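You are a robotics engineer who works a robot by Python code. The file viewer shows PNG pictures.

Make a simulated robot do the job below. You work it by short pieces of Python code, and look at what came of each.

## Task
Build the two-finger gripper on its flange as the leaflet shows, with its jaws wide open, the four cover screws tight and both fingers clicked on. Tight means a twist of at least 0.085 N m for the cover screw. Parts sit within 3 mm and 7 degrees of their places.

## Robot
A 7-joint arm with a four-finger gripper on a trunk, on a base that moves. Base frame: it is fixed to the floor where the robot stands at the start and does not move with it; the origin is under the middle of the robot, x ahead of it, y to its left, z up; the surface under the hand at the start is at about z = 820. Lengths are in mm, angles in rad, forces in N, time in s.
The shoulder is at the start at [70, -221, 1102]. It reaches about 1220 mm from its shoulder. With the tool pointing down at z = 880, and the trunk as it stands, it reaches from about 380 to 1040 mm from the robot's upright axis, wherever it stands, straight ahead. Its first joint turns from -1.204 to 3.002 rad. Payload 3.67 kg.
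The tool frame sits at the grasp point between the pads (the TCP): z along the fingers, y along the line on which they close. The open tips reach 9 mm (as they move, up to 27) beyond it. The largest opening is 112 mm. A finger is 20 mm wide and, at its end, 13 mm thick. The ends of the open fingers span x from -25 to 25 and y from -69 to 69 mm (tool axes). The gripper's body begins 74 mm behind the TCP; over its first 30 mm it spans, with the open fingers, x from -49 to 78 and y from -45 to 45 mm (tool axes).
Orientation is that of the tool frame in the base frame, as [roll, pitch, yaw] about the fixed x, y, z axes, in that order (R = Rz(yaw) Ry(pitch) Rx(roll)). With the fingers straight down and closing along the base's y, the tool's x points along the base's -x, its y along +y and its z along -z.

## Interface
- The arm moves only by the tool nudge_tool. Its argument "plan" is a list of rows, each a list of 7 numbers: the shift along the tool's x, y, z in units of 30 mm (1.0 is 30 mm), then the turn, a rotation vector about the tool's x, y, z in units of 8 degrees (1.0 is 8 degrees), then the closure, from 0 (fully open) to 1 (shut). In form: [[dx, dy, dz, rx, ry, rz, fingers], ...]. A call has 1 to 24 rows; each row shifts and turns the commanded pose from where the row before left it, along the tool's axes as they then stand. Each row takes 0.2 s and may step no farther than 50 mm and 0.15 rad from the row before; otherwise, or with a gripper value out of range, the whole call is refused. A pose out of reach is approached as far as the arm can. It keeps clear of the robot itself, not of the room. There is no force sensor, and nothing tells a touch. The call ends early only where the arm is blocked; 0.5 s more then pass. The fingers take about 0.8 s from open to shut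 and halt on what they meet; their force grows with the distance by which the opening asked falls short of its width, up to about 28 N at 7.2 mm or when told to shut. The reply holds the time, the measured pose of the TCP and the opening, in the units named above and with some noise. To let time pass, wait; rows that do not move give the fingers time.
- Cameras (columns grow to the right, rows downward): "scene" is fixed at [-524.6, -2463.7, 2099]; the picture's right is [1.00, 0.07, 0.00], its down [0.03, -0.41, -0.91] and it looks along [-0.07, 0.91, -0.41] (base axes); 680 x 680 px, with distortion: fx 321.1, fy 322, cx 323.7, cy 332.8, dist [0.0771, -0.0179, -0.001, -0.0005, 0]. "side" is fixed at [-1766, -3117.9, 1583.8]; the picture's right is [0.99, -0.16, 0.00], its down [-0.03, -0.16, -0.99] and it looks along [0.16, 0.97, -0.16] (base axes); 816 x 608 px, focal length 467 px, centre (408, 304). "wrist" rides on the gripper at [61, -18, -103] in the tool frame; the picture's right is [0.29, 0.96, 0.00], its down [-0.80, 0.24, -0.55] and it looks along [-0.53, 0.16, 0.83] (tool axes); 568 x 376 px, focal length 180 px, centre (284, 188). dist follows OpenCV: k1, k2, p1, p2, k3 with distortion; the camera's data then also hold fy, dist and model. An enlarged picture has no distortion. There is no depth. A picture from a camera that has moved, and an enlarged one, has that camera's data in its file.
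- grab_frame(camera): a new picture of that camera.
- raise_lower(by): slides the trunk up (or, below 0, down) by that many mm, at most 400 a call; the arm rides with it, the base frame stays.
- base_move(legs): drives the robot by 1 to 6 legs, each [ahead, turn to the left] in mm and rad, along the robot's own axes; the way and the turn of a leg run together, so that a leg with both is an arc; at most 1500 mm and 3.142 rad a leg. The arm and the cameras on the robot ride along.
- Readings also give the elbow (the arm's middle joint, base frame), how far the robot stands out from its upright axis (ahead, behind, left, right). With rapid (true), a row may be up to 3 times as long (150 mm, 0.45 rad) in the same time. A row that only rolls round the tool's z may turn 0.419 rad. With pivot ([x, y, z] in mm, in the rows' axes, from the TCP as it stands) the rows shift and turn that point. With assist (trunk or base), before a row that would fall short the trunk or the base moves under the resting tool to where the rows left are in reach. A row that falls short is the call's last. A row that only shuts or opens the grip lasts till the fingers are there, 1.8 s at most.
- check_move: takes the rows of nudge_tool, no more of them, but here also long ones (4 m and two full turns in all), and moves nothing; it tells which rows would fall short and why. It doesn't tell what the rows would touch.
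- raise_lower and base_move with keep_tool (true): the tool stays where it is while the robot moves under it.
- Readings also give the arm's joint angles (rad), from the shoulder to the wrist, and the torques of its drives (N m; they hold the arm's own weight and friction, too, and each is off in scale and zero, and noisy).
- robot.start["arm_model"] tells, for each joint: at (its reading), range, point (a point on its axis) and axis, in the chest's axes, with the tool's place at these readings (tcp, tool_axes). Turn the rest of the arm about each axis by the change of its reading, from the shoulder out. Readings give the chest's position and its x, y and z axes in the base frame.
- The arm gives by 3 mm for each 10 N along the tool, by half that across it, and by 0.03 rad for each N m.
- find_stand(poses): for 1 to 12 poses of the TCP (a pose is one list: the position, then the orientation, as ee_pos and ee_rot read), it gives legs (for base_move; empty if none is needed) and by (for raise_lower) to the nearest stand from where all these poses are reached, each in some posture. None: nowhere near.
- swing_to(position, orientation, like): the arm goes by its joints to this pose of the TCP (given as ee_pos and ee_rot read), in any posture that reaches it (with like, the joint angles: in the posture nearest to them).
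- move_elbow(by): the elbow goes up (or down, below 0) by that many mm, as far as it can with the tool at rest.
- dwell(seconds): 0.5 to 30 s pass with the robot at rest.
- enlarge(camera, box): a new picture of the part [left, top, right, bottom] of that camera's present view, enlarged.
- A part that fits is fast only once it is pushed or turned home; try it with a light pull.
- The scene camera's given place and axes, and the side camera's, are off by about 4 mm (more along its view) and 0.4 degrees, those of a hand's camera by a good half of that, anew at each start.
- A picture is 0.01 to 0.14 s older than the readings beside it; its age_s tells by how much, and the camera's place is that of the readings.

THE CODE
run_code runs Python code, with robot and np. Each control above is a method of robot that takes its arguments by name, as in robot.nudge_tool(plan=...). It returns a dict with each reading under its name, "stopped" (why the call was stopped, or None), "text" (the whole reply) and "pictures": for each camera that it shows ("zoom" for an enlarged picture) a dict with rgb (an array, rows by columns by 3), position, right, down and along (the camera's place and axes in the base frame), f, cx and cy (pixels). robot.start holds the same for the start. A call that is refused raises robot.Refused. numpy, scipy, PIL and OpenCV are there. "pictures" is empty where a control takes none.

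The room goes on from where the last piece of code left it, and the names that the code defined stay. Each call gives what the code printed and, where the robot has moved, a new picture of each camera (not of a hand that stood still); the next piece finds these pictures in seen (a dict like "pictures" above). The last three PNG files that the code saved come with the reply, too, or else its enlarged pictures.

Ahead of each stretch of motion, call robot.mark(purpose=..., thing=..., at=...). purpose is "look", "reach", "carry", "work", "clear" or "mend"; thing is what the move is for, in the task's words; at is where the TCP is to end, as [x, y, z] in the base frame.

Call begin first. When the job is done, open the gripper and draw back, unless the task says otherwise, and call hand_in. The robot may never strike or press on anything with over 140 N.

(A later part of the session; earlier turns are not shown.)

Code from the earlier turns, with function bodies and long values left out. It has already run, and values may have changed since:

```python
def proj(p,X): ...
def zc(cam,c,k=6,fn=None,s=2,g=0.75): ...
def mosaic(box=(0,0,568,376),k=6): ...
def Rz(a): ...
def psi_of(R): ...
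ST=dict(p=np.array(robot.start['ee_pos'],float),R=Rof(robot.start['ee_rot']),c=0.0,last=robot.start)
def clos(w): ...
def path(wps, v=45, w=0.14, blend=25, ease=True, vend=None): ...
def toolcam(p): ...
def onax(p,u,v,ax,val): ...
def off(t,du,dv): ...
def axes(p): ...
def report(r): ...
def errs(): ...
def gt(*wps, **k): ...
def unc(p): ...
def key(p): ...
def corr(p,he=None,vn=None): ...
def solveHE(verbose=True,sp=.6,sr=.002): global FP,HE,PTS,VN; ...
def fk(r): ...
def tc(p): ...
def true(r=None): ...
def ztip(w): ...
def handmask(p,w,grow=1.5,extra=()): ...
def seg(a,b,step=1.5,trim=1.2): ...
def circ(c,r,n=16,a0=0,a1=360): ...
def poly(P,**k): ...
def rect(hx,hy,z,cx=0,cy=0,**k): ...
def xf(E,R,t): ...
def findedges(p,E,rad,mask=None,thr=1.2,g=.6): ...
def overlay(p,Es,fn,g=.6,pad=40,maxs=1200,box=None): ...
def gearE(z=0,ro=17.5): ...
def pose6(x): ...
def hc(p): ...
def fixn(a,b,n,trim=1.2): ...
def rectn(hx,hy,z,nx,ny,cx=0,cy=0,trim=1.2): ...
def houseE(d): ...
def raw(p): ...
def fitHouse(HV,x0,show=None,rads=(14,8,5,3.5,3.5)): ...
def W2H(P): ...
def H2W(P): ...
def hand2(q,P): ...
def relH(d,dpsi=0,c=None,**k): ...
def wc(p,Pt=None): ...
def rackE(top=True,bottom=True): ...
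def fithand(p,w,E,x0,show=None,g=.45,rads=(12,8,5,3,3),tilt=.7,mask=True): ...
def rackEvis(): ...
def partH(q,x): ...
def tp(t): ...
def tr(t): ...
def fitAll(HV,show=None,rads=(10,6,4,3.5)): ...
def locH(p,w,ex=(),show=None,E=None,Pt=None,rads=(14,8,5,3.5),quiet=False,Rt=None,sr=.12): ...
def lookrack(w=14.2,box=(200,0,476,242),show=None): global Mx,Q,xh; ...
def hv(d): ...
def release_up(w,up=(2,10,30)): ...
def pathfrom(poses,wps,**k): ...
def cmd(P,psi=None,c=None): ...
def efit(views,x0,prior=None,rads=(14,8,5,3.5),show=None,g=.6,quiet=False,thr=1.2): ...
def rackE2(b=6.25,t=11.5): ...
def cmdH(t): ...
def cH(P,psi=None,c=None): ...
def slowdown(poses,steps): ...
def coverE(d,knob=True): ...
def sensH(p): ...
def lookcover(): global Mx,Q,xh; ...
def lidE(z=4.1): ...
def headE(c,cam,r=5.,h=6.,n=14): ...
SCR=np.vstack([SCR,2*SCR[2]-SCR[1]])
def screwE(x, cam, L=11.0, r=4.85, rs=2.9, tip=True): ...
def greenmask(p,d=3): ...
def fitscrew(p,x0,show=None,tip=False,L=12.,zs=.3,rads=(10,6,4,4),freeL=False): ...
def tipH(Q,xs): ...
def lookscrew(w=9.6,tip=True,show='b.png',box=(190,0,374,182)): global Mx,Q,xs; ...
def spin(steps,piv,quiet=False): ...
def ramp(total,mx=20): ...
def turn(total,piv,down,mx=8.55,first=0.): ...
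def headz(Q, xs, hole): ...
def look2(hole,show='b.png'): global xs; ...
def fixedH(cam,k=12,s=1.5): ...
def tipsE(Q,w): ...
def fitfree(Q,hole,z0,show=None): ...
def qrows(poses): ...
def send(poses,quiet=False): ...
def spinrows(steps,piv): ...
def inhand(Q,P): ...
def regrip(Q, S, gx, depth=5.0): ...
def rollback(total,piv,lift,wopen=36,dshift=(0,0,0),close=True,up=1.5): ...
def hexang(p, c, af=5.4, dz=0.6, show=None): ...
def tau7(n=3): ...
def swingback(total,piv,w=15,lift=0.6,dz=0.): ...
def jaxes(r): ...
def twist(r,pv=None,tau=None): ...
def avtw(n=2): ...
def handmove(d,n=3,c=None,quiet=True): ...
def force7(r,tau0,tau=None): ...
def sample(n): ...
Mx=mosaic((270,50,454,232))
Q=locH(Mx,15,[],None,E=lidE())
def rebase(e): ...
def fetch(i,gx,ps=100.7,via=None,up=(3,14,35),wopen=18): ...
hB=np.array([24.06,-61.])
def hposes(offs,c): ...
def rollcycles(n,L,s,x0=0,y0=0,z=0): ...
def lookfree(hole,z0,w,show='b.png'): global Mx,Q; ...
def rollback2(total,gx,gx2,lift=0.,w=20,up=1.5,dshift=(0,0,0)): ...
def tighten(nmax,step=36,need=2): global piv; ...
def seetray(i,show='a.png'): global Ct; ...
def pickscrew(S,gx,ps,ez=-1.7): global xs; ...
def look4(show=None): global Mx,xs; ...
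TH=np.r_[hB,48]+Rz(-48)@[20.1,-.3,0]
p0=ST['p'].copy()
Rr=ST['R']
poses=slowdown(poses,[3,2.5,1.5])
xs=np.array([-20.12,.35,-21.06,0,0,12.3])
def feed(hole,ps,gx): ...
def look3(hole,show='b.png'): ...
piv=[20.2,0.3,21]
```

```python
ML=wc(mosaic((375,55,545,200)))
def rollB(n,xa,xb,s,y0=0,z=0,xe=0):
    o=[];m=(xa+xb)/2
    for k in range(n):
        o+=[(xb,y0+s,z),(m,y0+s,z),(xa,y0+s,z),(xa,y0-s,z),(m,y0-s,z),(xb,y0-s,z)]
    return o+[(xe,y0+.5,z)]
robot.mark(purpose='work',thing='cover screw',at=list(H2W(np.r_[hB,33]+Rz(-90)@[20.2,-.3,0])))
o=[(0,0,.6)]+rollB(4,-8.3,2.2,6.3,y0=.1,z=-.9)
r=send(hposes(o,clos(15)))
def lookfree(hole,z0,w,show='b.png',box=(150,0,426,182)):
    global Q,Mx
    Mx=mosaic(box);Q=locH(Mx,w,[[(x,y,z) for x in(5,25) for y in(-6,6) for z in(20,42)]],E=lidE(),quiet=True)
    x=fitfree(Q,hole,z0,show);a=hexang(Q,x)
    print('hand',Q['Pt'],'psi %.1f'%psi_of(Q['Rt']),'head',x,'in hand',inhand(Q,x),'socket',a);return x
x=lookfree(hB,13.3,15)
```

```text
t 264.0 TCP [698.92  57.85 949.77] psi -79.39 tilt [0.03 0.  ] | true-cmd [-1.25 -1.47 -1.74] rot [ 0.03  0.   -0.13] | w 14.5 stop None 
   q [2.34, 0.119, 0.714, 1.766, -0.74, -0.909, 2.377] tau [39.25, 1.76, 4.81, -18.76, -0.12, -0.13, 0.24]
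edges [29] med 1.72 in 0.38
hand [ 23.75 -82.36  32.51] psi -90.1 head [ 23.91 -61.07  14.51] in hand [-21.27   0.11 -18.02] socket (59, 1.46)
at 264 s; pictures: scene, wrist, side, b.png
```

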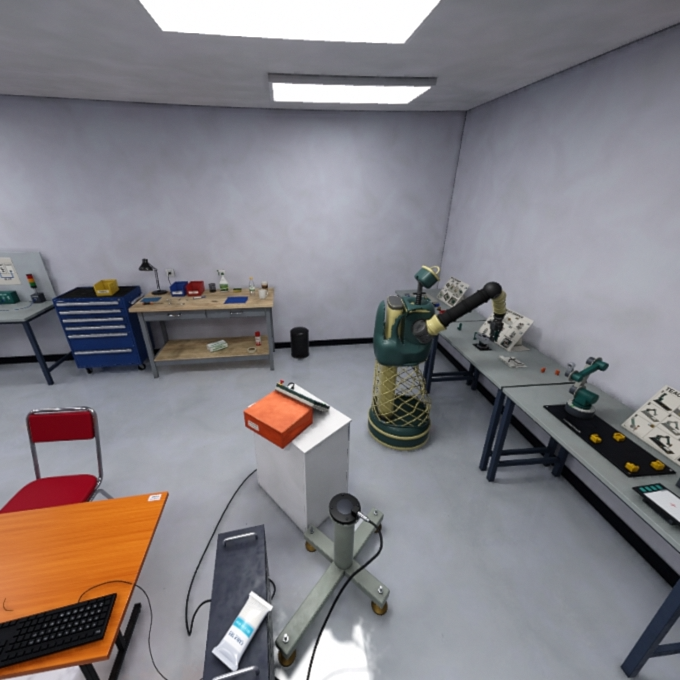

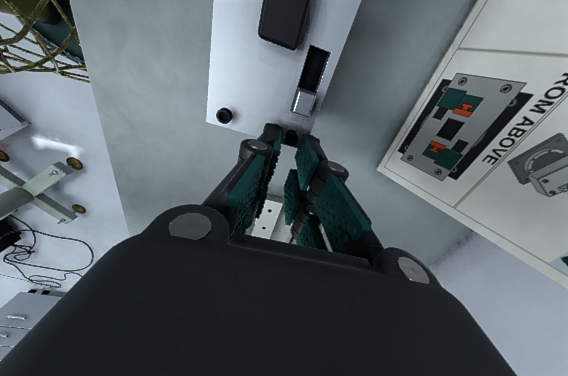

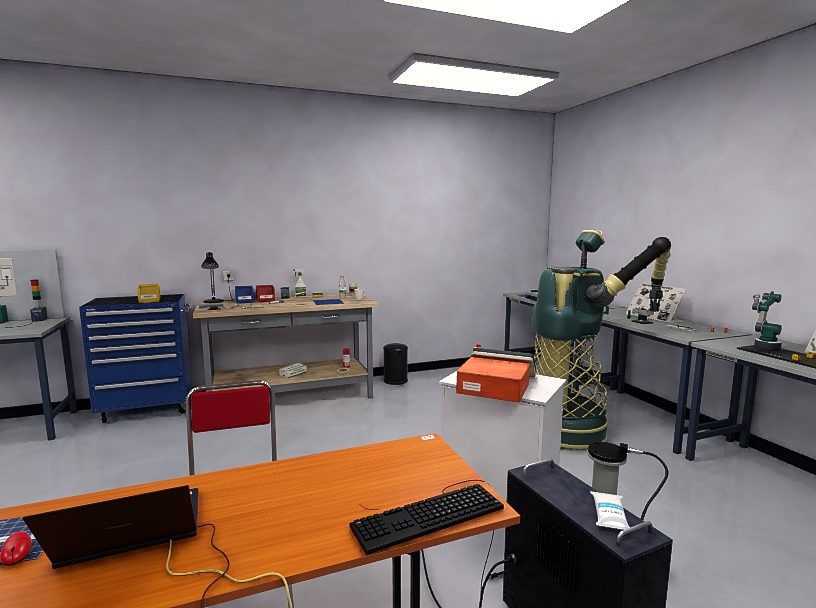

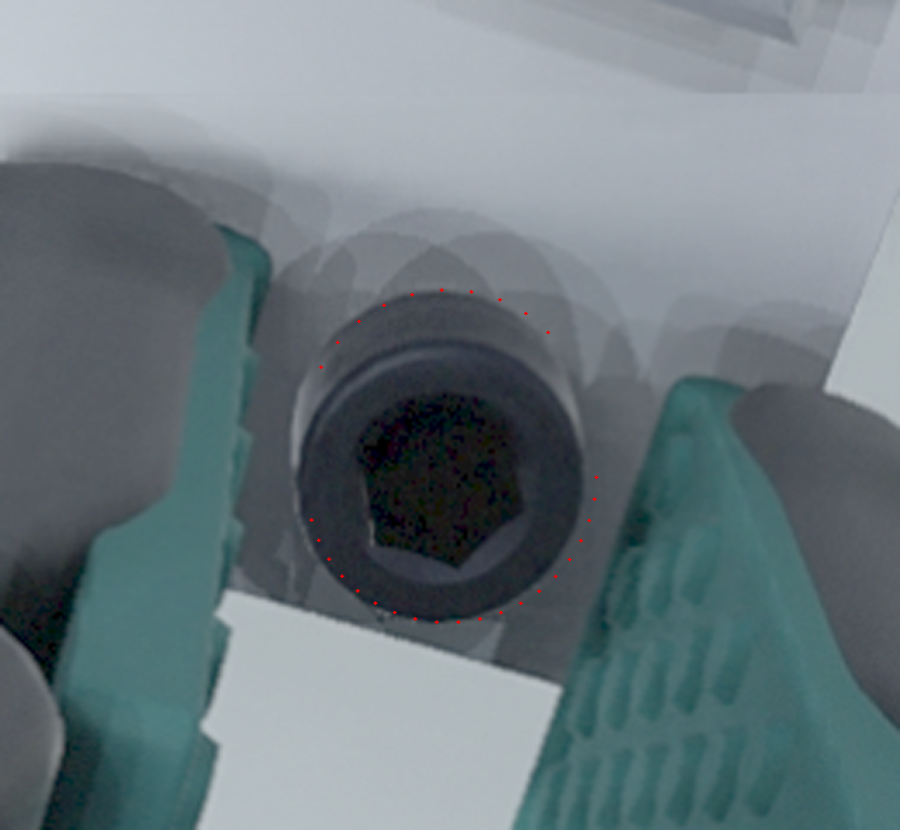

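```python
Q=locH(Mx,15,[[(x,y,z) for x in(5,25) for y in(-6,6) for z in(20,42)]],E=lidE(),show='c.png')
m=greenmask(Q)
for nm,hole,z0 in(('A',np.array([-24.06,-61]),9.5),('B',hB,13.5)):
    for z in (z0-1.5,z0,z0+1.5):
        x=efit([(Q,m,lambda x:headE(np.r_[x[:2],z],Q['position'],x[2],5.8,20))],[hole[0],hole[1],4.85],None,rads=(10,6,4,4),g=.5,thr=1.,quiet=True)
        print(nm,z,x)
```

```text
edges [115] med 0.22 in 0.79
corr [ 0.21  0.27 -0.01  0.03 -0.02 -0.04] hand in housing [ 23.75 -82.36  32.51] psi -90.13 tilt [ 0.06 -0.02]
A 8.0 [-24.92 -61.95   4.93]
A 9.5 [-24.56 -61.52   4.86]
A 11.0 [-24.21 -61.08   4.8 ]
B 12.0 [ 23.9  -61.93   4.92]
B 13.5 [ 23.7  -61.48   4.85]
B 15.0 [ 23.49 -61.03   4.79]
at 264 s; pictures: c.png
```

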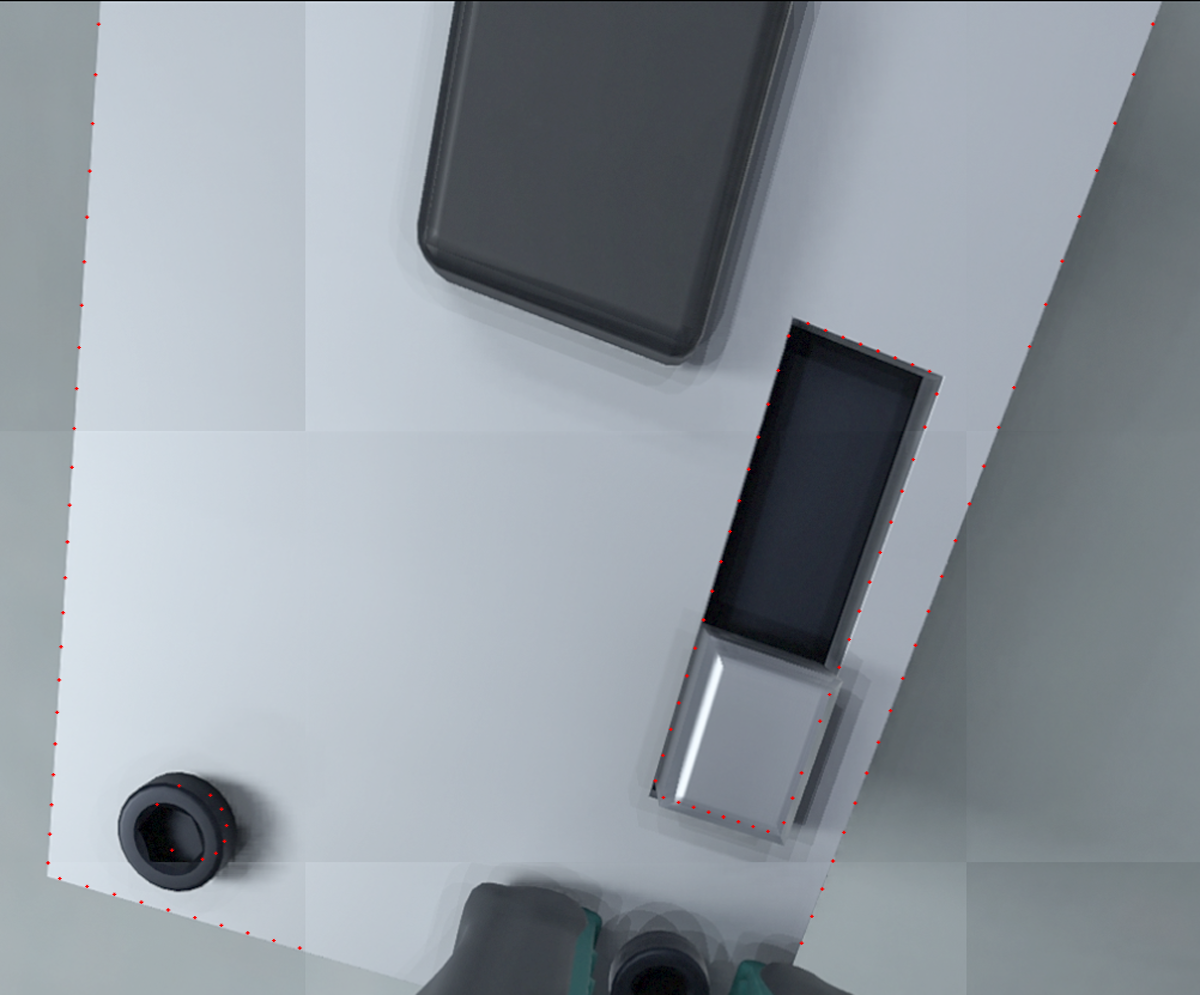

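```python
hB=np.array([23.68,-61.5])
def roll8(n,xa,xb,s,y0=0,z=0,xe=0,first=None):
    o=[];L=xb-xa
    for k in range(n):
        o+=[(xb,y0+s,z),(xb-.27*L,y0+s,z),(xb-.73*L,y0+s,z),(xa,y0+s,z),(xa,y0-s,z),(xa+.27*L,y0-s,z),(xa+.73*L,y0-s,z),(xb,y0-s,z)]
    return o+[(xe,y0+.5,z)]
o=roll8(5,-9.2,2.0,6.3,y0=-.3,z=0)
r=send(hposes(o,clos(15)))
x=lookfree(hB,11,15)
```

```text
t 273.2 TCP [701.85  58.95 949.48] psi -79.43 tilt [ 0.08 -0.06] | true-cmd [ 1.38 -0.43 -2.04] rot [ 0.08 -0.06 -0.17] | w 14.4 stop None 
   q [2.342, 0.115, 0.712, 1.761, -0.735, -0.909, 2.372] tau [39.78, 1.8, 4.59, -19.12, -0.13, 0.1, 0.18]
edges [19] med 1.78 in 0.42
hand [ 26.45 -81.97  32.09] psi -90.1 head [ 23.65 -61.52   8.48] in hand [-20.41  -2.88 -23.64] socket (20, 1.35)
at 273 s; pictures: scene, wrist, side, b.png
```

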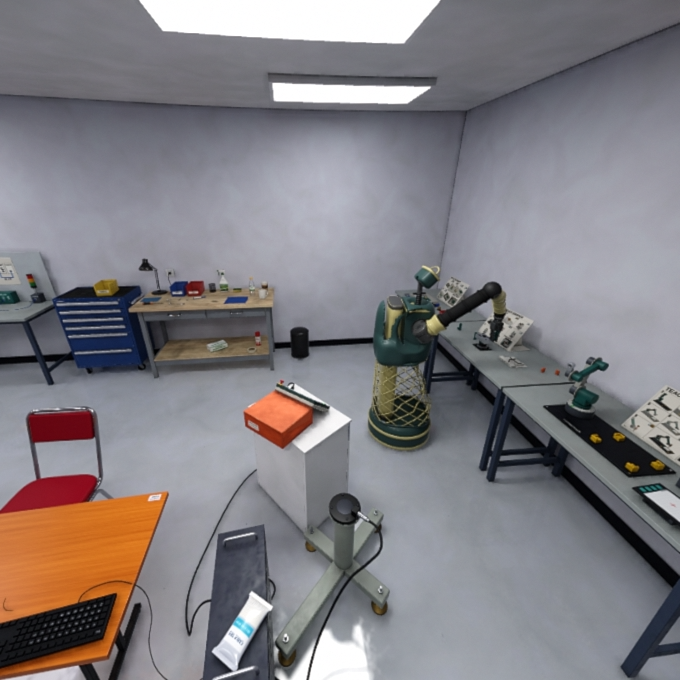

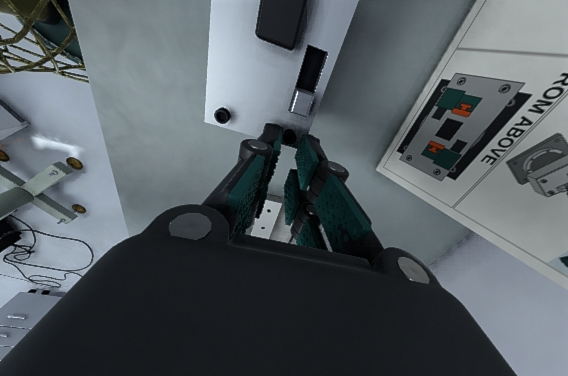

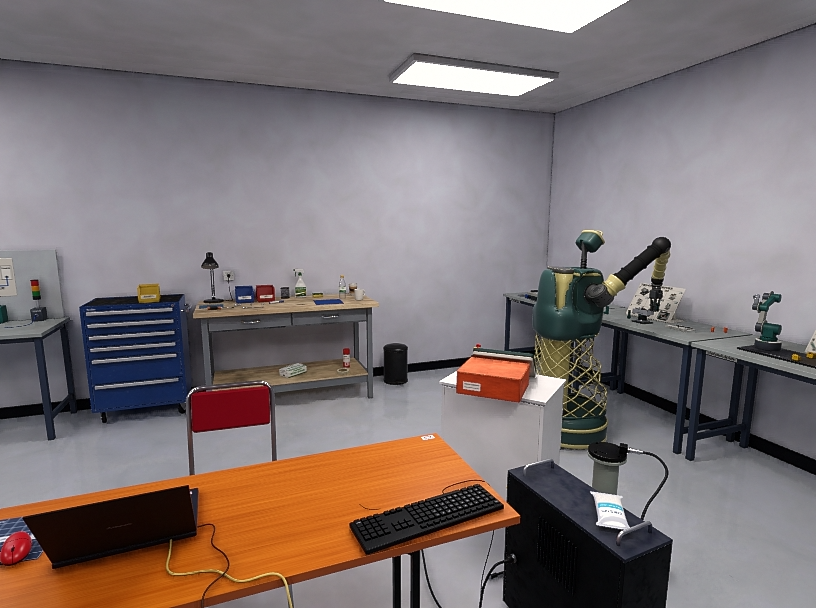

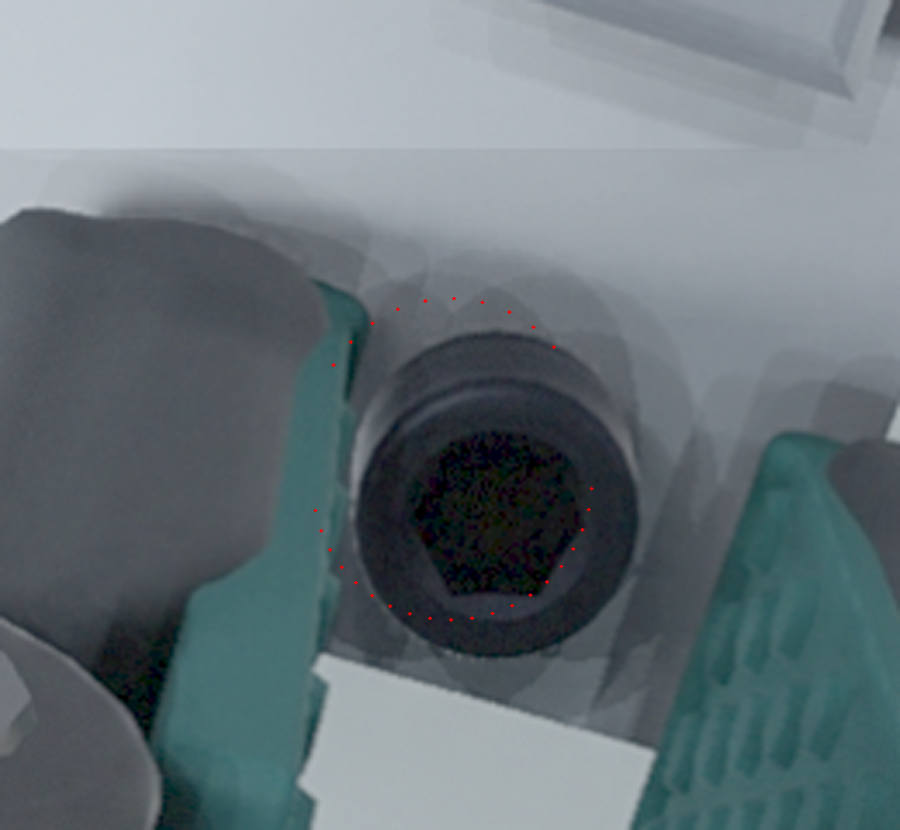

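```python
def checkAB(w=15,show='c.png'):
    global Q
    Q=locH(Mx,w,[[(x,y,z) for x in(5,25) for y in(-6,6) for z in(20,42)]],E=lidE(),show=show,rads=(20,14,8,5,3.5))
    m=greenmask(Q)
    for nm,hole,z0 in(('A',np.array([-24.5,-61.5]),9.5),('B',hB,11.)):
        for z in (z0-1.5,z0,z0+1.5):
            x=efit([(Q,m,lambda x:headE(np.r_[x[:2],z],Q['position'],x[2],5.8,20))],[hole[0],hole[1],4.85],None,rads=(18,12,8,6,4,4),g=.5,thr=1.,quiet=True)
            print(nm,z,x)
print(true()[0],true()[0],W2H(true()[0]))
checkAB()
```

```text
[701.85  58.95 949.48] [701.85  58.95 949.48] [ 26.63 -82.14  32.25]
edges [116] med 0.34 in 0.9
corr [-1.31  0.13  0.24  0.02  0.14 -0.02] hand in housing [ 25.04 -81.99  32.42] psi -90.15 tilt [0.09 0.07]
A 8.0 [-24.93 -61.91   4.93]
A 9.5 [-24.56 -61.47   4.86]
A 11.0 [-24.19 -61.03   4.8 ]
B 9.5 [ 23.99 -62.09   4.94]
B 11.0 [ 23.81 -61.64   4.88]
B 12.5 [ 23.62 -61.2    4.81]
at 273 s; pictures: c.png
```

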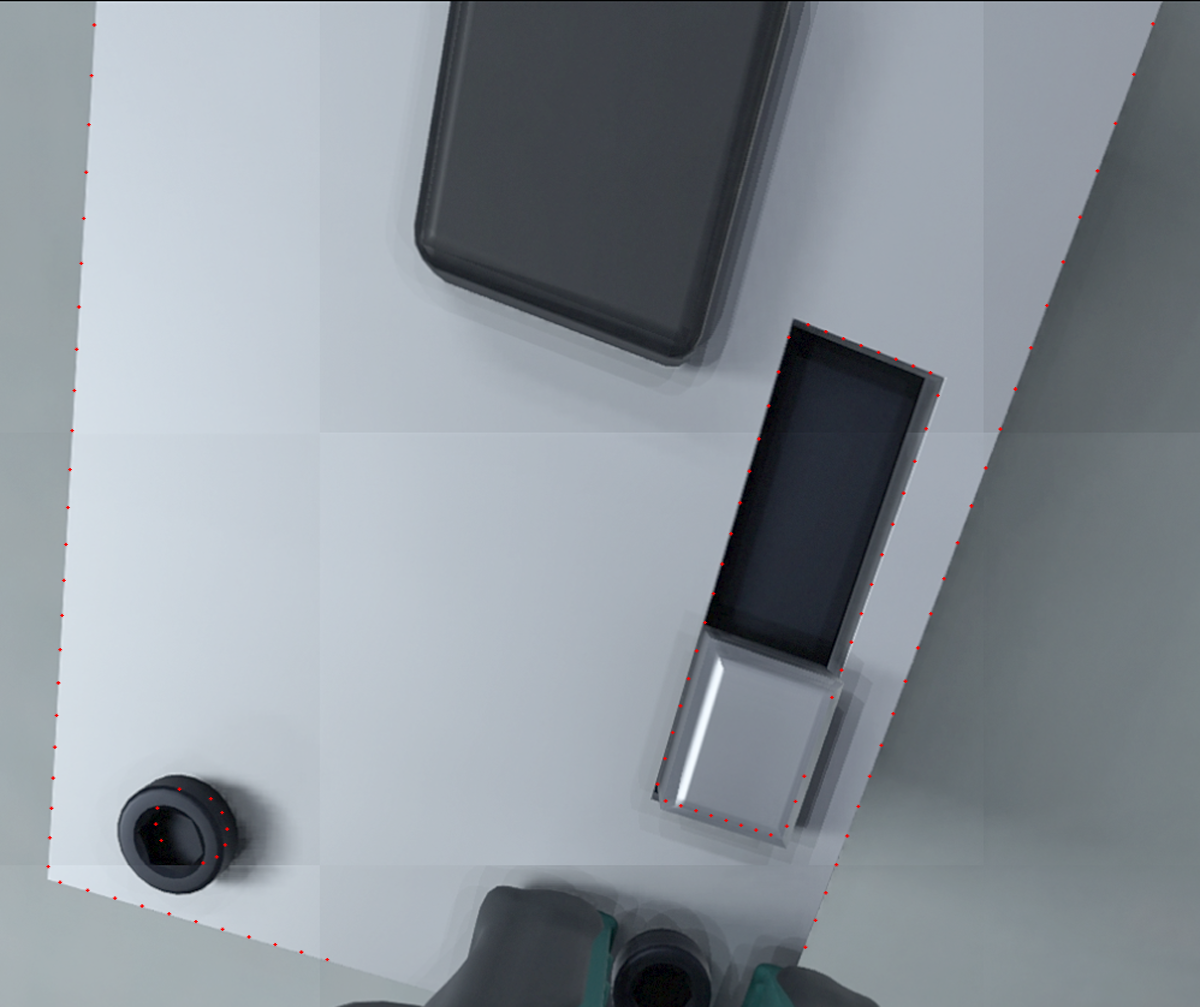

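```python
def lookfree(hole,z0,w,show='b.png',box=(150,0,426,182)):
    global Q,Mx
    Mx=mosaic(box);Q=locH(Mx,w,[[(x,y,z) for x in(5,25) for y in(-6,6) for z in(20,42)]],E=lidE(),quiet=True,rads=(20,14,8,5,3.5))
    m=greenmask(Q)
    x=efit([(Q,m,lambda x:headE(x,Q['position'],4.85,5.8,20))],[hole[0],hole[1],z0],lambda x:(x[:2]-hole[:2])/.1,rads=(16,10,6,4,4),g=.5,thr=1.)
    if show:
        c=proj(Q,x).astype(int);overlay(Q,[headE(x,Q['position'],4.85,5.8,20)],show,g=.45,box=(c[0]-130,c[1]-140,c[0]+130,c[1]+100),maxs=700)
    a=hexang(Q,x)
    print('hand',Q['Pt'],'psi %.1f'%psi_of(Q['Rt']),'head',x,'in hand',inhand(Q,x),'socket',a);return x
o=roll8(6,-9.2,2.0,6.8,y0=-.7,z=-.3)
r=send(hposes(o,clos(15)))
x=lookfree(hB,9.6,15)
```

```text
t 284.8 TCP [701.57  58.5  949.84] psi -79.45 tilt [-0.06 -0.04] | true-cmd [ 1.39 -0.83 -1.38] rot [-0.06 -0.04 -0.19] | w 14.5 stop None 
   q [2.342, 0.113, 0.71, 1.761, -0.735, -0.909, 2.372] tau [39.59, 1.91, 5.11, -19.02, -0.02, 0.03, 0.29]
edges [29] med 0.16 in 0.97
hand [ 25.3  -81.56  32.66] psi -90.1 head [ 23.72 -61.48   9.88] in hand [-20.07  -1.61 -22.78] socket (23, 1.36)
at 285 s; pictures: scene, wrist, side, b.png
```

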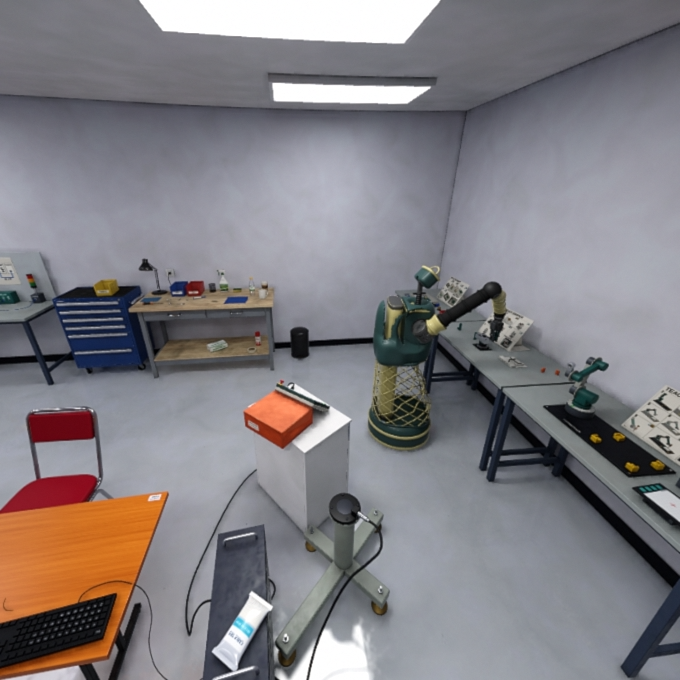

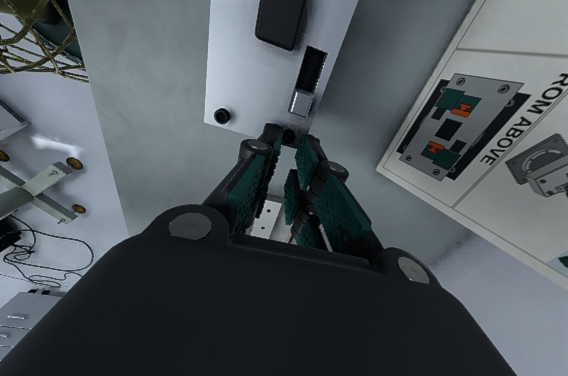

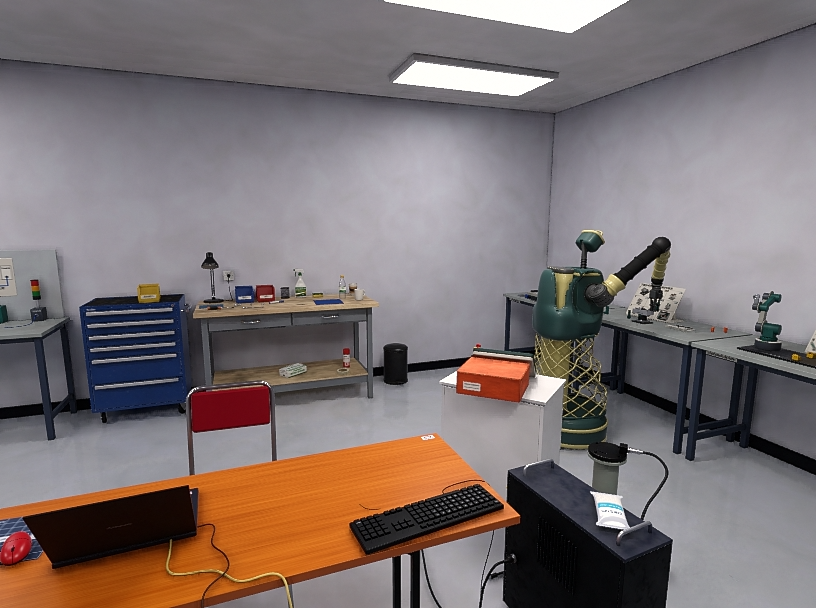

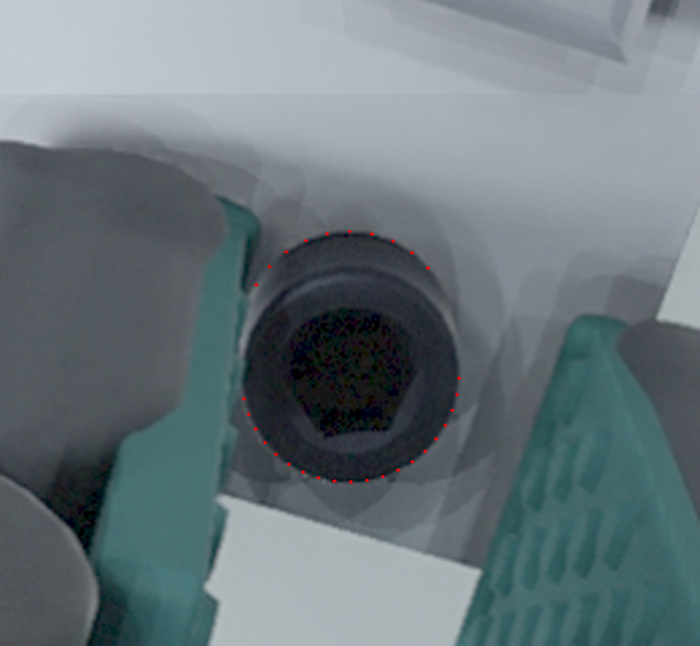

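```python
print(robot.start['arm_model']['joints'][6] if 'joints' in robot.start['arm_model'] else robot.start['arm_model'].keys())
def swingto(Q,head,ps,gx,zh,w=16,close=True,e=(0,0,0)):
    ps0=psi_of(Q['Rt']);A=np.cumsum(ramp(ps-ps0,8.4));p0=ST['p'].copy();R_=ST['R'].copy();poses=[]
    h0=inhand(Q,head)
    for k,a in enumerate(A):
        f=min(1,(k+1)/2);h=h0[:2]*(1-f)+np.array([-gx,.3])*f
        P=np.r_[head[:2],0]-Rz(ps0+a)@np.r_[h,0];g=(k+1)/len(A);P[2]=Q['Pt'][2]*(1-g)+zh*g
        poses.append((p0+hv(P-Q['Pt']+np.array(e)*g),Rz(a)@R_,clos(w)))
    if close:poses.append((poses[-1][0],poses[-1][1],1.0))
    return poses
robot.mark(purpose='work',thing='cover screw',at=list(H2W(np.r_[hB,31.2]+Rz(-122)@[20.2,-.3,0])))
r=send(swingto(Q,x,-48,20.3,31.3,e=(.6,0,0)))
xs=np.array([-20.3,.3,-21.5,0,0,12.3]);z=look3(hB)
```

```text
dict_keys(['at', 'range', 'point', 'axis', 'slides', 'tcp', 'tool_axes'])
t 287.3 TCP [711.84  67.04 948.9 ] psi -37.17 tilt [0.17 0.26] | true-cmd [ 0.42  0.69 -0.81] rot [ 0.17  0.26 -0.07] | w 9.5 stop None 
   q [2.238, 0.19, 0.843, 1.723, -0.887, -1.021, 1.728] tau [40.37, -0.6, 6.36, -16.57, -0.24, -0.23, 0.26]
edges [13] med 0.29 in 1.0
hand [ 37.03 -76.33  31.81] psi -47.9 screw in hand [-20.12   0.22 -21.55  -0.01  -0.02  12.3 ] head [ 23.58 -61.2   10.38] tip [ 23.48 -61.15  -7.92]
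head top by sight line 9.74 (miss 0.24) grip depth 4.03
socket angle in hand (8, 1.25) in housing 20.1
at 287 s; pictures: scene, wrist, side, b.png
```

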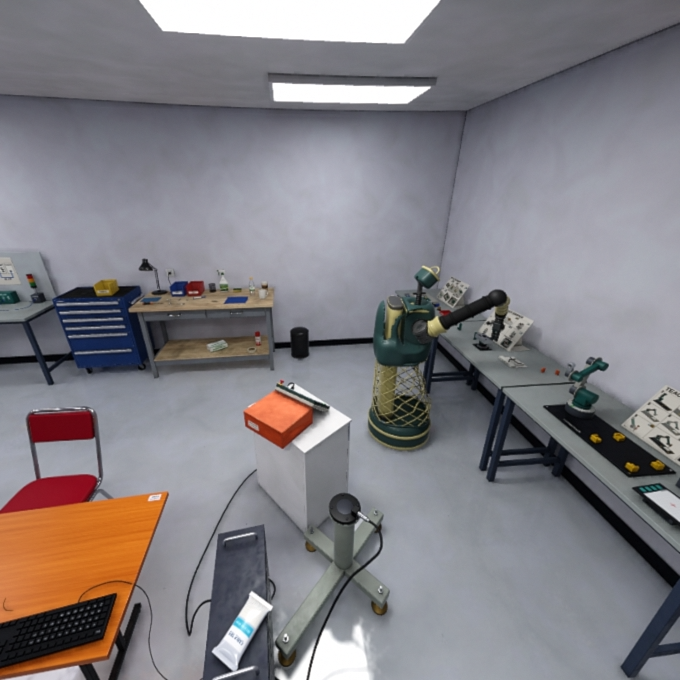

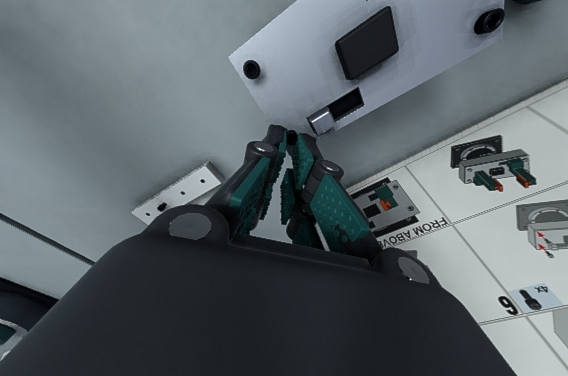

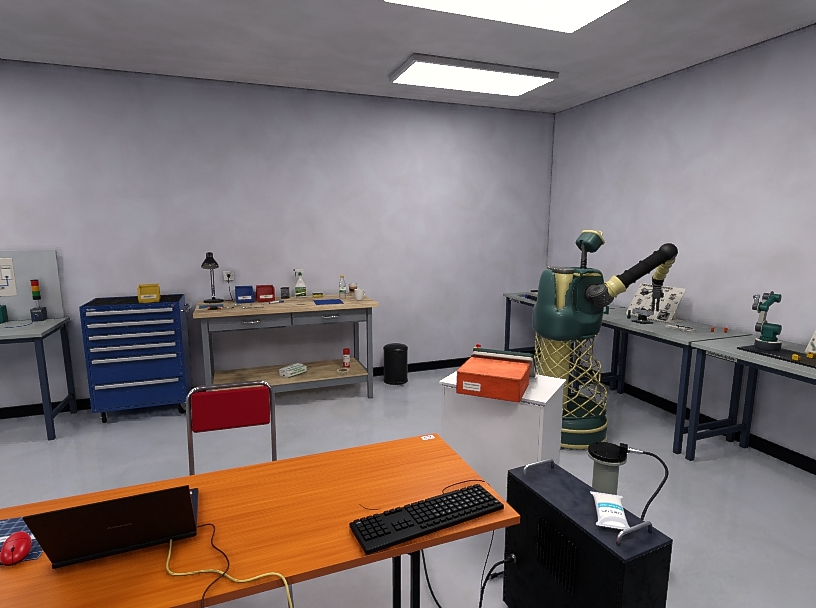

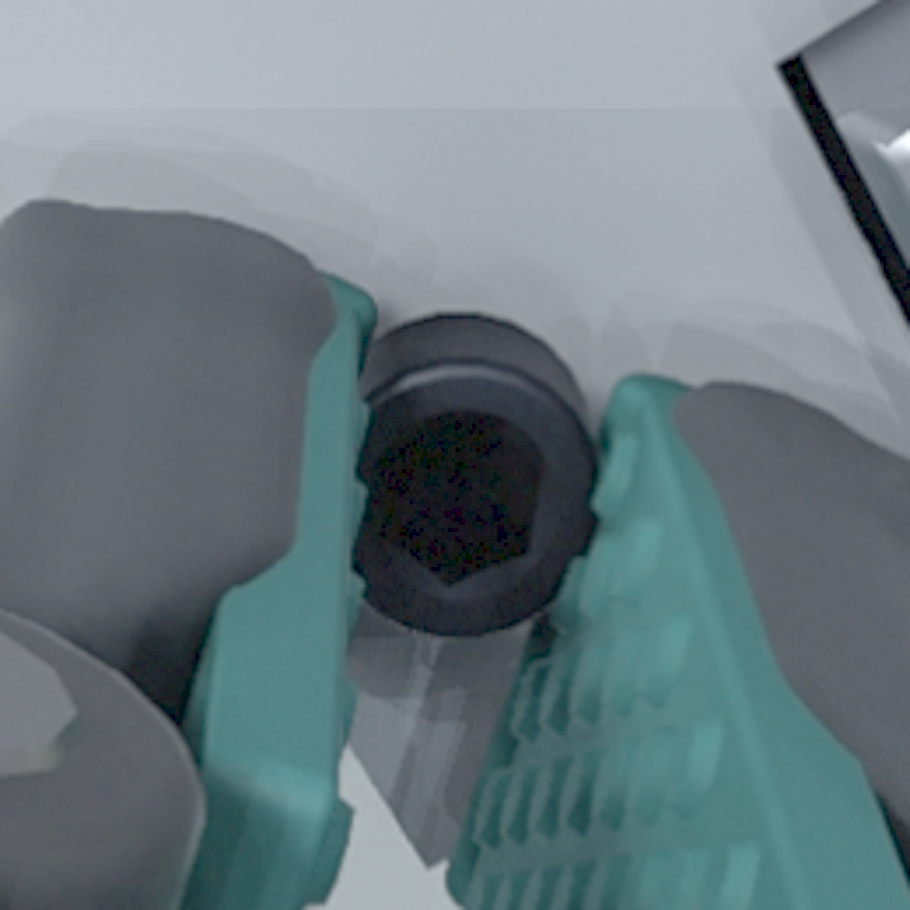

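```python
print(robot.start['arm_model']['range'])
h=tighten(2,37)
```

```text
[[-1.15192, 2.96706], [-0.40143, 2.56563], [-2.56563, 2.56563], [0.03491, 2.51327], [-2.86234, 2.86234], [-2.00713, 2.00713], [-3.00197, 3.00197]]
edges [13] med 0.27 in 1.0
   screw x -20.10 socket in hand (10, 1.3) force [ 0.46 -1.22] twist 0.06
t 289.1 TCP [700.81  59.39 949.15] psi -74.25 tilt [ 0.03 -0.13] | true-cmd [ 0.03  0.09 -0.57] rot [ 0.03 -0.13 -0.11] | w 9.3 stop None 
   q [2.327, 0.133, 0.735, 1.763, -0.77, -0.923, 2.307] tau [37.99, 1.16, 4.19, -15.36, 0.24, -0.6, 0.31]
edges [12] med 0.2 in 1.0
   screw x -20.09 socket in hand (8, 1.44) force [-2.29 -1.35] twist 0.15
slip [-2]
t 290.5 TCP [687.28  59.68 948.98] psi -110.71 tilt [ 0.1  -0.28] | true-cmd [-0.76 -0.41 -0.74] rot [ 0.1  -0.28  0.47] | w 9.5 stop None 
   q [2.449, -0.009, 0.571, 1.794, -0.496, -0.794, 2.756] tau [34.78, 5.46, 2.07, -17.02, 0.14, -0.36, 0.36]
edges [11] med 0.09 in 1.0
   screw x -20.12 socket in hand (8, 1.24) force [-1.34 -0.65] twist 0.17
slip [-2, 0]
at 290 s; pictures: scene, wrist, side, a.png
```

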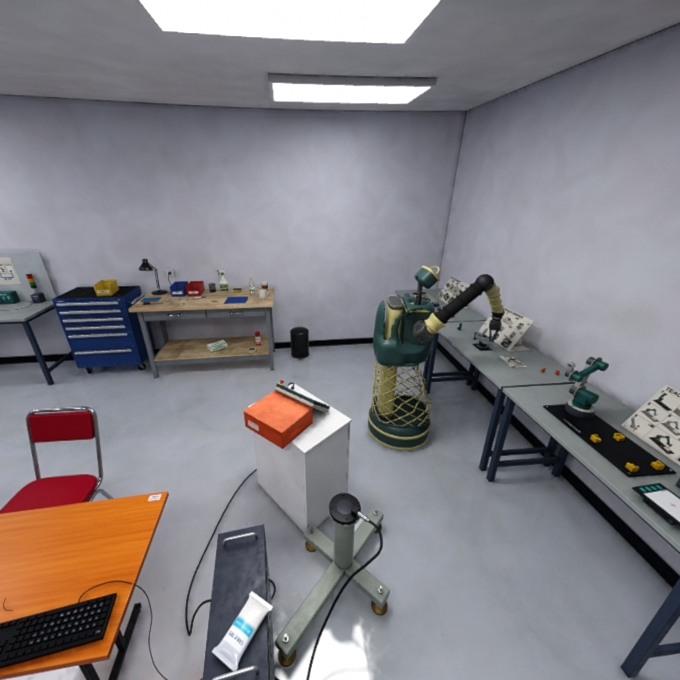

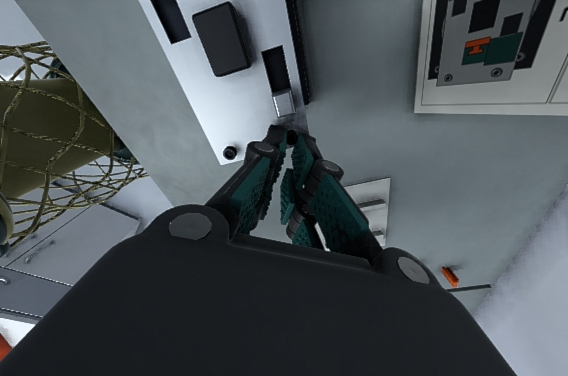

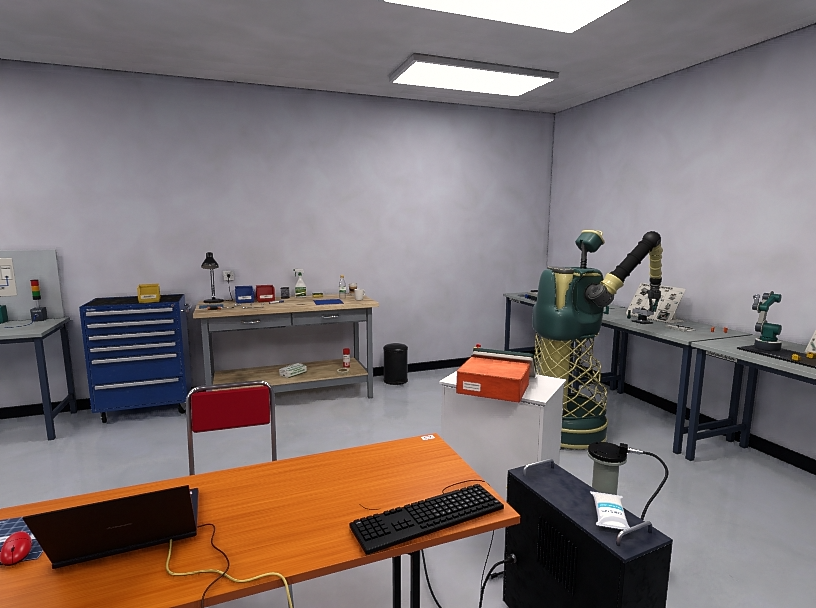

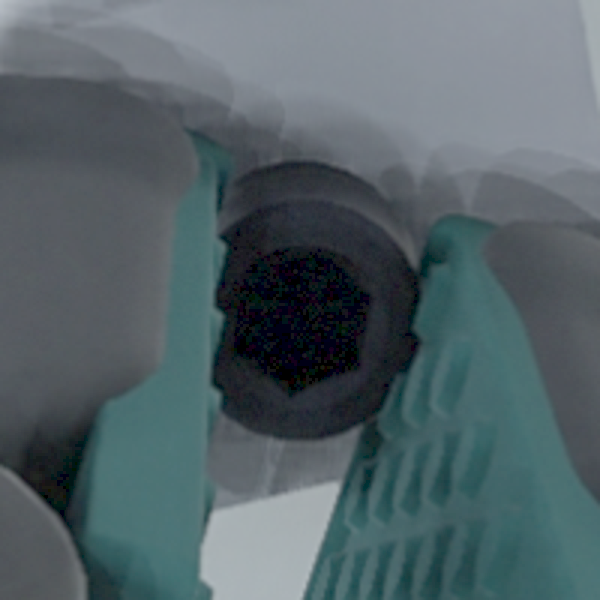

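```python
piv=[20.2,.3,21]
r=spin(swingback(74,piv,w=17,lift=.6,dz=.3),piv)
h=tighten(2,40)
```

```text
t 293.6 TCP [711.98  65.7  949.3 ] psi -37.22 tilt [0.11 0.15] | true-cmd [ 0.46 -0.66 -0.11] rot [ 0.11  0.15 -0.04] | w 8.8 stop None 
   q [2.293, 0.134, 0.759, 1.723, -0.785, -0.956, 1.663] tau [37.0, 0.11, 4.55, -15.7, -0.09, -0.25, 0.18]
edges [13] med 0.39 in 1.0
   screw x -20.37 socket in hand (52, 1.19) force [-0.44 -0.83] twist -0.01
t 295.3 TCP [700.59  57.53 949.01] psi -76.74 tilt [ 0.4  -0.04] | true-cmd [ 0.88 -1.46 -0.4 ] rot [ 0.4  -0.05  0.44] | w 9.5 stop None 
   q [2.389, 0.058, 0.635, 1.765, -0.616, -0.85, 2.238] tau [35.49, 2.75, 1.92, -16.59, -0.16, -0.65, 0.21]
edges [13] med 0.35 in 1.0
   screw x -20.49 socket in hand (16, 1.37) force [-1.18 -2.35] twist 0.03
slip [24]
t 296.9 TCP [685.53  61.39 949.43] psi -117.06 tilt [0.19 0.04] | true-cmd [-0.3   0.44  0.02] rot [0.19 0.04 0.12] | w 9.2 stop None 
   q [2.496, -0.087, 0.497, 1.798, -0.332, -0.756, 2.74] tau [34.97, 5.24, -0.39, -17.33, -0.32, -0.8, 0.13]
edges [12] med 0.15 in 0.92
   screw x -20.27 socket in hand (54, 1.24) force [-1.66 -2.96] twist -0.08
slip [24, 38]
at 297 s; pictures: scene, wrist, side, a.png
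```

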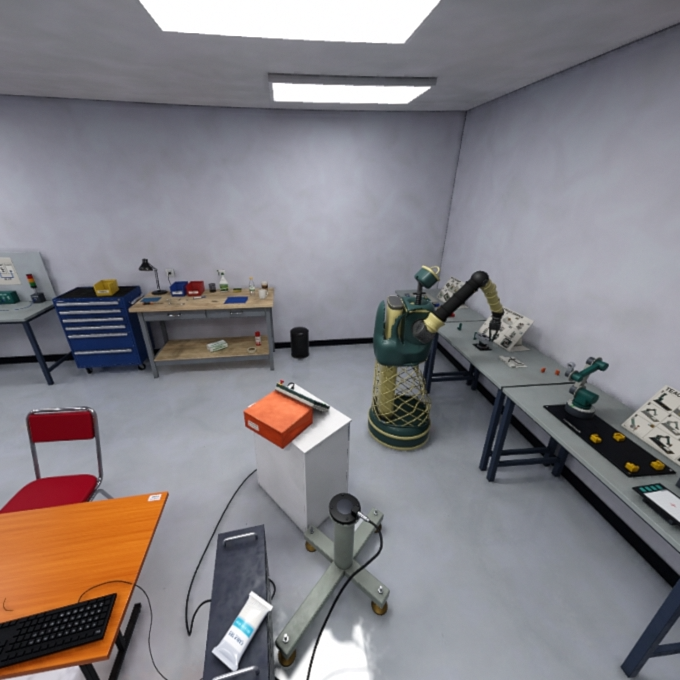

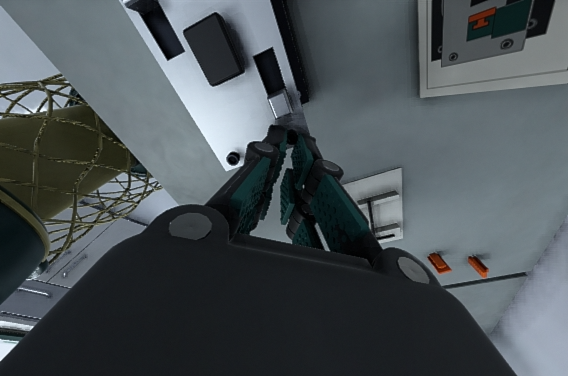

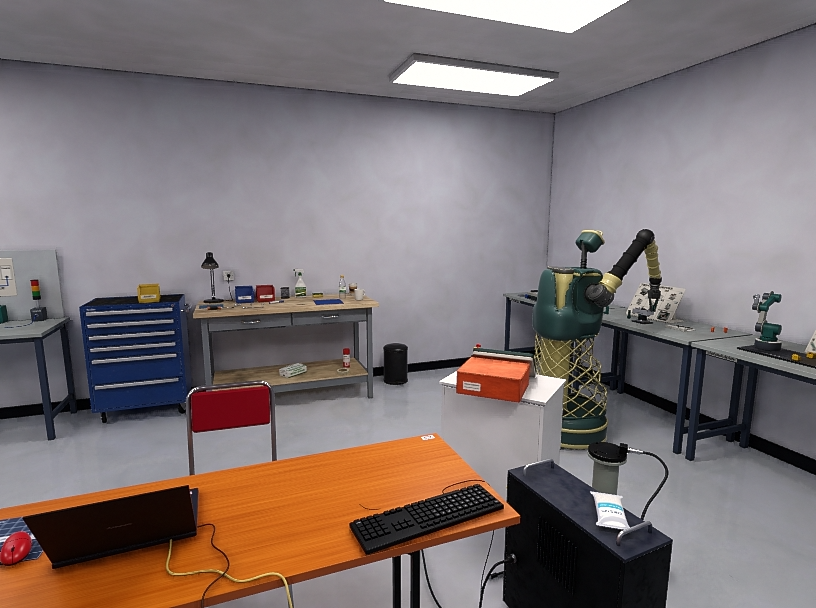

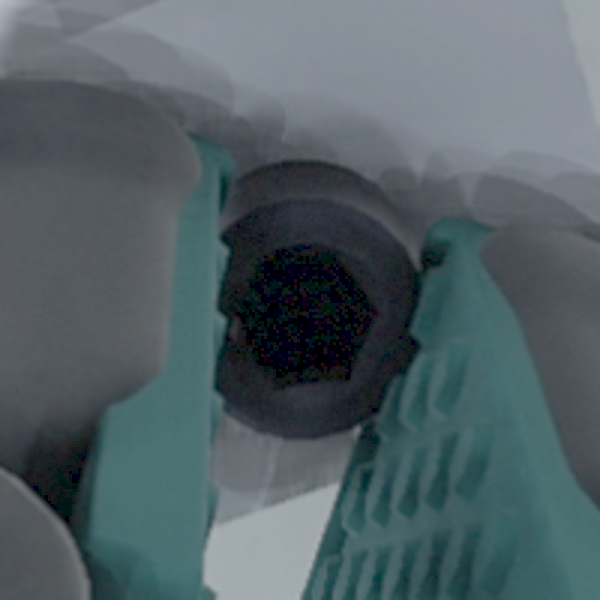

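```python
MP1=wc(mosaic((415,232,509,294)))
piv=[20.3,.3,21]
r=spin(swingback(76,piv,w=17,lift=.6,dz=0),piv)
h=tighten(2,38)
```

```text
t 300.4 TCP [710.75  65.16 949.02] psi -41.27 tilt [0.02 0.04] | true-cmd [ 0.31 -0.11 -0.39] rot [ 0.02  0.04 -0.09] | w 9.9 stop None 
   q [2.325, 0.105, 0.717, 1.728, -0.73, -0.925, 1.696] tau [37.22, 0.28, 4.19, -15.14, 0.29, -0.7, 0.12]
edges [15] med 0.31 in 1.0
   screw x -20.63 socket in hand (34, 1.19) force [-3.26 -1.14] twist -0.03
t 301.9 TCP [698.98  59.43 948.92] psi -78.54 tilt [0.17 0.25] | true-cmd [ 0.29  0.67 -0.49] rot [0.18 0.25 0.64] | w 9.3 stop None 
   q [2.412, 0.024, 0.602, 1.765, -0.552, -0.834, 2.224] tau [36.63, 3.73, 1.12, -16.65, -0.31, -1.02, 0.15]
edges [13] med 0.25 in 1.0
   screw x -20.12 socket in hand (11, 1.44) force [-1.81 -3.83] twist -0.01
slip [37]
t 303.4 TCP [685.92  60.58 948.63] psi -117.20 tilt [ 0.02 -0.17] | true-cmd [ 0.16 -0.24 -0.79] rot [ 0.02 -0.17 -0.02] | w 9.3 stop None 
   q [2.506, -0.11, 0.475, 1.798, -0.29, -0.745, 2.709] tau [32.28, 6.07, 0.36, -16.88, 0.41, -0.2, 0.08]
edges [13] med 0.07 in 1.0
   screw x -20.07 socket in hand (48, 1.28) force [-2.67  2.22] twist -0.06
slip [37, 37]
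TIGHT
at 303 s; pictures: scene, wrist, side, a.png
```

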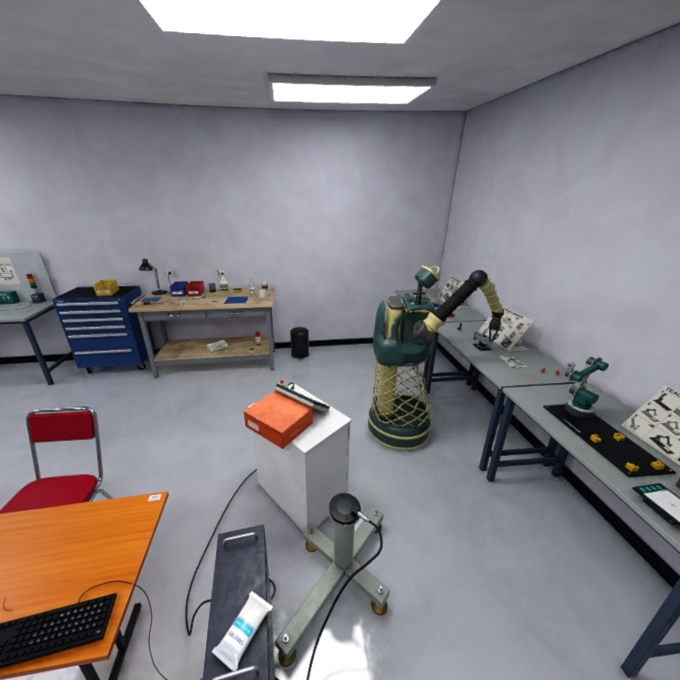

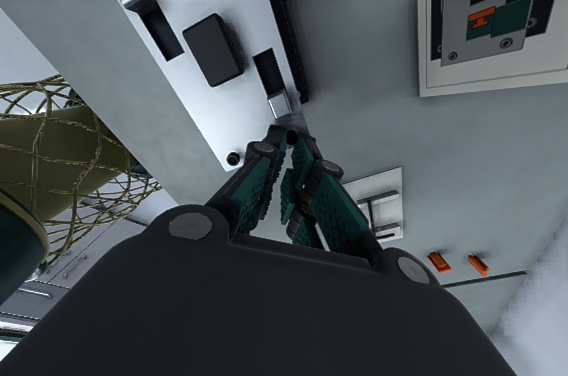

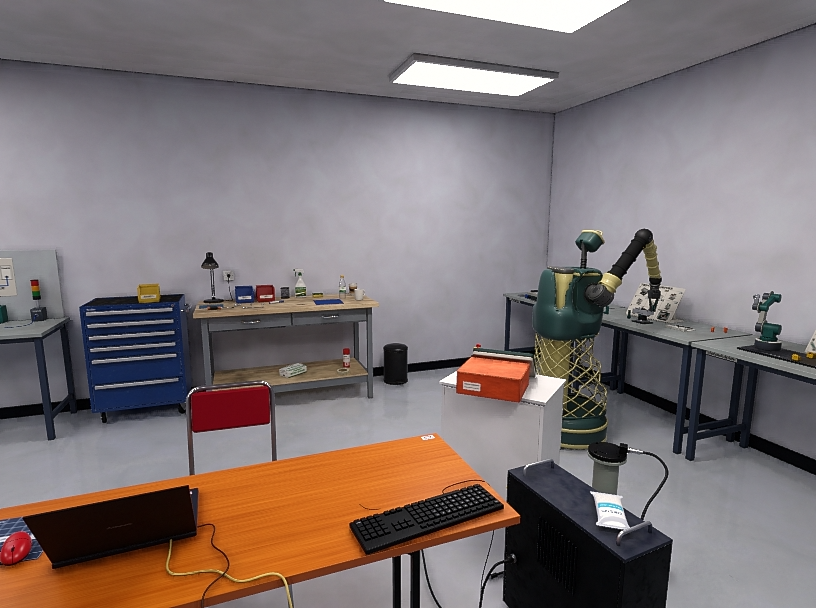

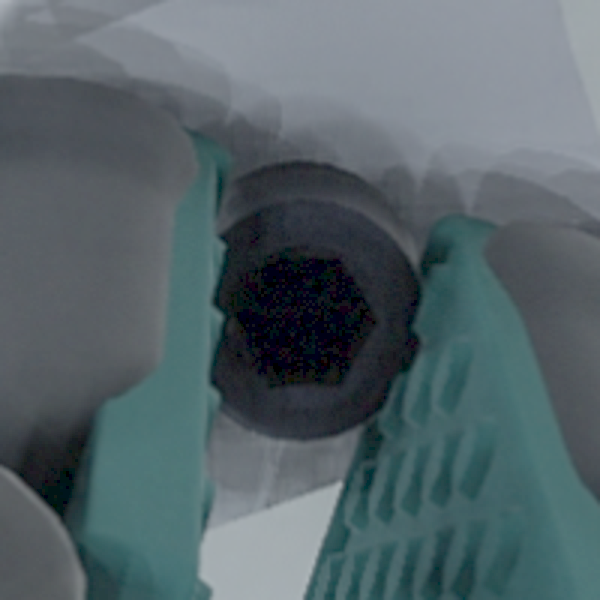

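```python
robot.mark(purpose='clear',thing='cover screw',at=list(true()[0]+[0,0,35]))
p0=ST['p'].copy();Rr=ST['R']
r=send([(p0,Rr,clos(17))]+[(p0+[0,0,u],Rr,clos(17)) for u in (3,14,32)],quiet=True)
zc('wrist',(290,130),3.5,'c.png',g=.6)
ps=100.7;T=SCR[2]+Rz(ps)@[20.2,-.3,0]
robot.mark(purpose='reach',thing='cover screw',at=list(T+[0,0,21]))
p0=ST['p'].copy()
poses=path([cmd((p0+T+[0,0,100])/2+[-5,0,10],-10,clos(20)),cmd(T+[-3,8,85],92),cmd(T+[0,0,62],ps),cmd(T+[0,0,46])],blend=25,w=.147)
r=send(slowdown(poses,[4,3,2]))
S=seetray(2)
```

```text
t 311.9 TCP [ 748.61 -123.43  884.3 ] psi 100.79 tilt [ 0.02 -0.13] | true-cmd [-0.34 -0.1  -1.52] rot [ 0.02 -0.13  0.05] | w 19.1 stop None 
   q [2.049, 0.572, 0.925, 1.784, -1.229, -1.148, -0.754] tau [42.83, -6.98, 9.87, -12.66, -0.14, -0.03, 0.25]
edges [28] med 0.18 in 0.89
screw [ 752.51 -143.31  848.  ] [-0.21  0.34  0.  ]
at 312 s; pictures: scene, wrist, side, c.png, a.png
```

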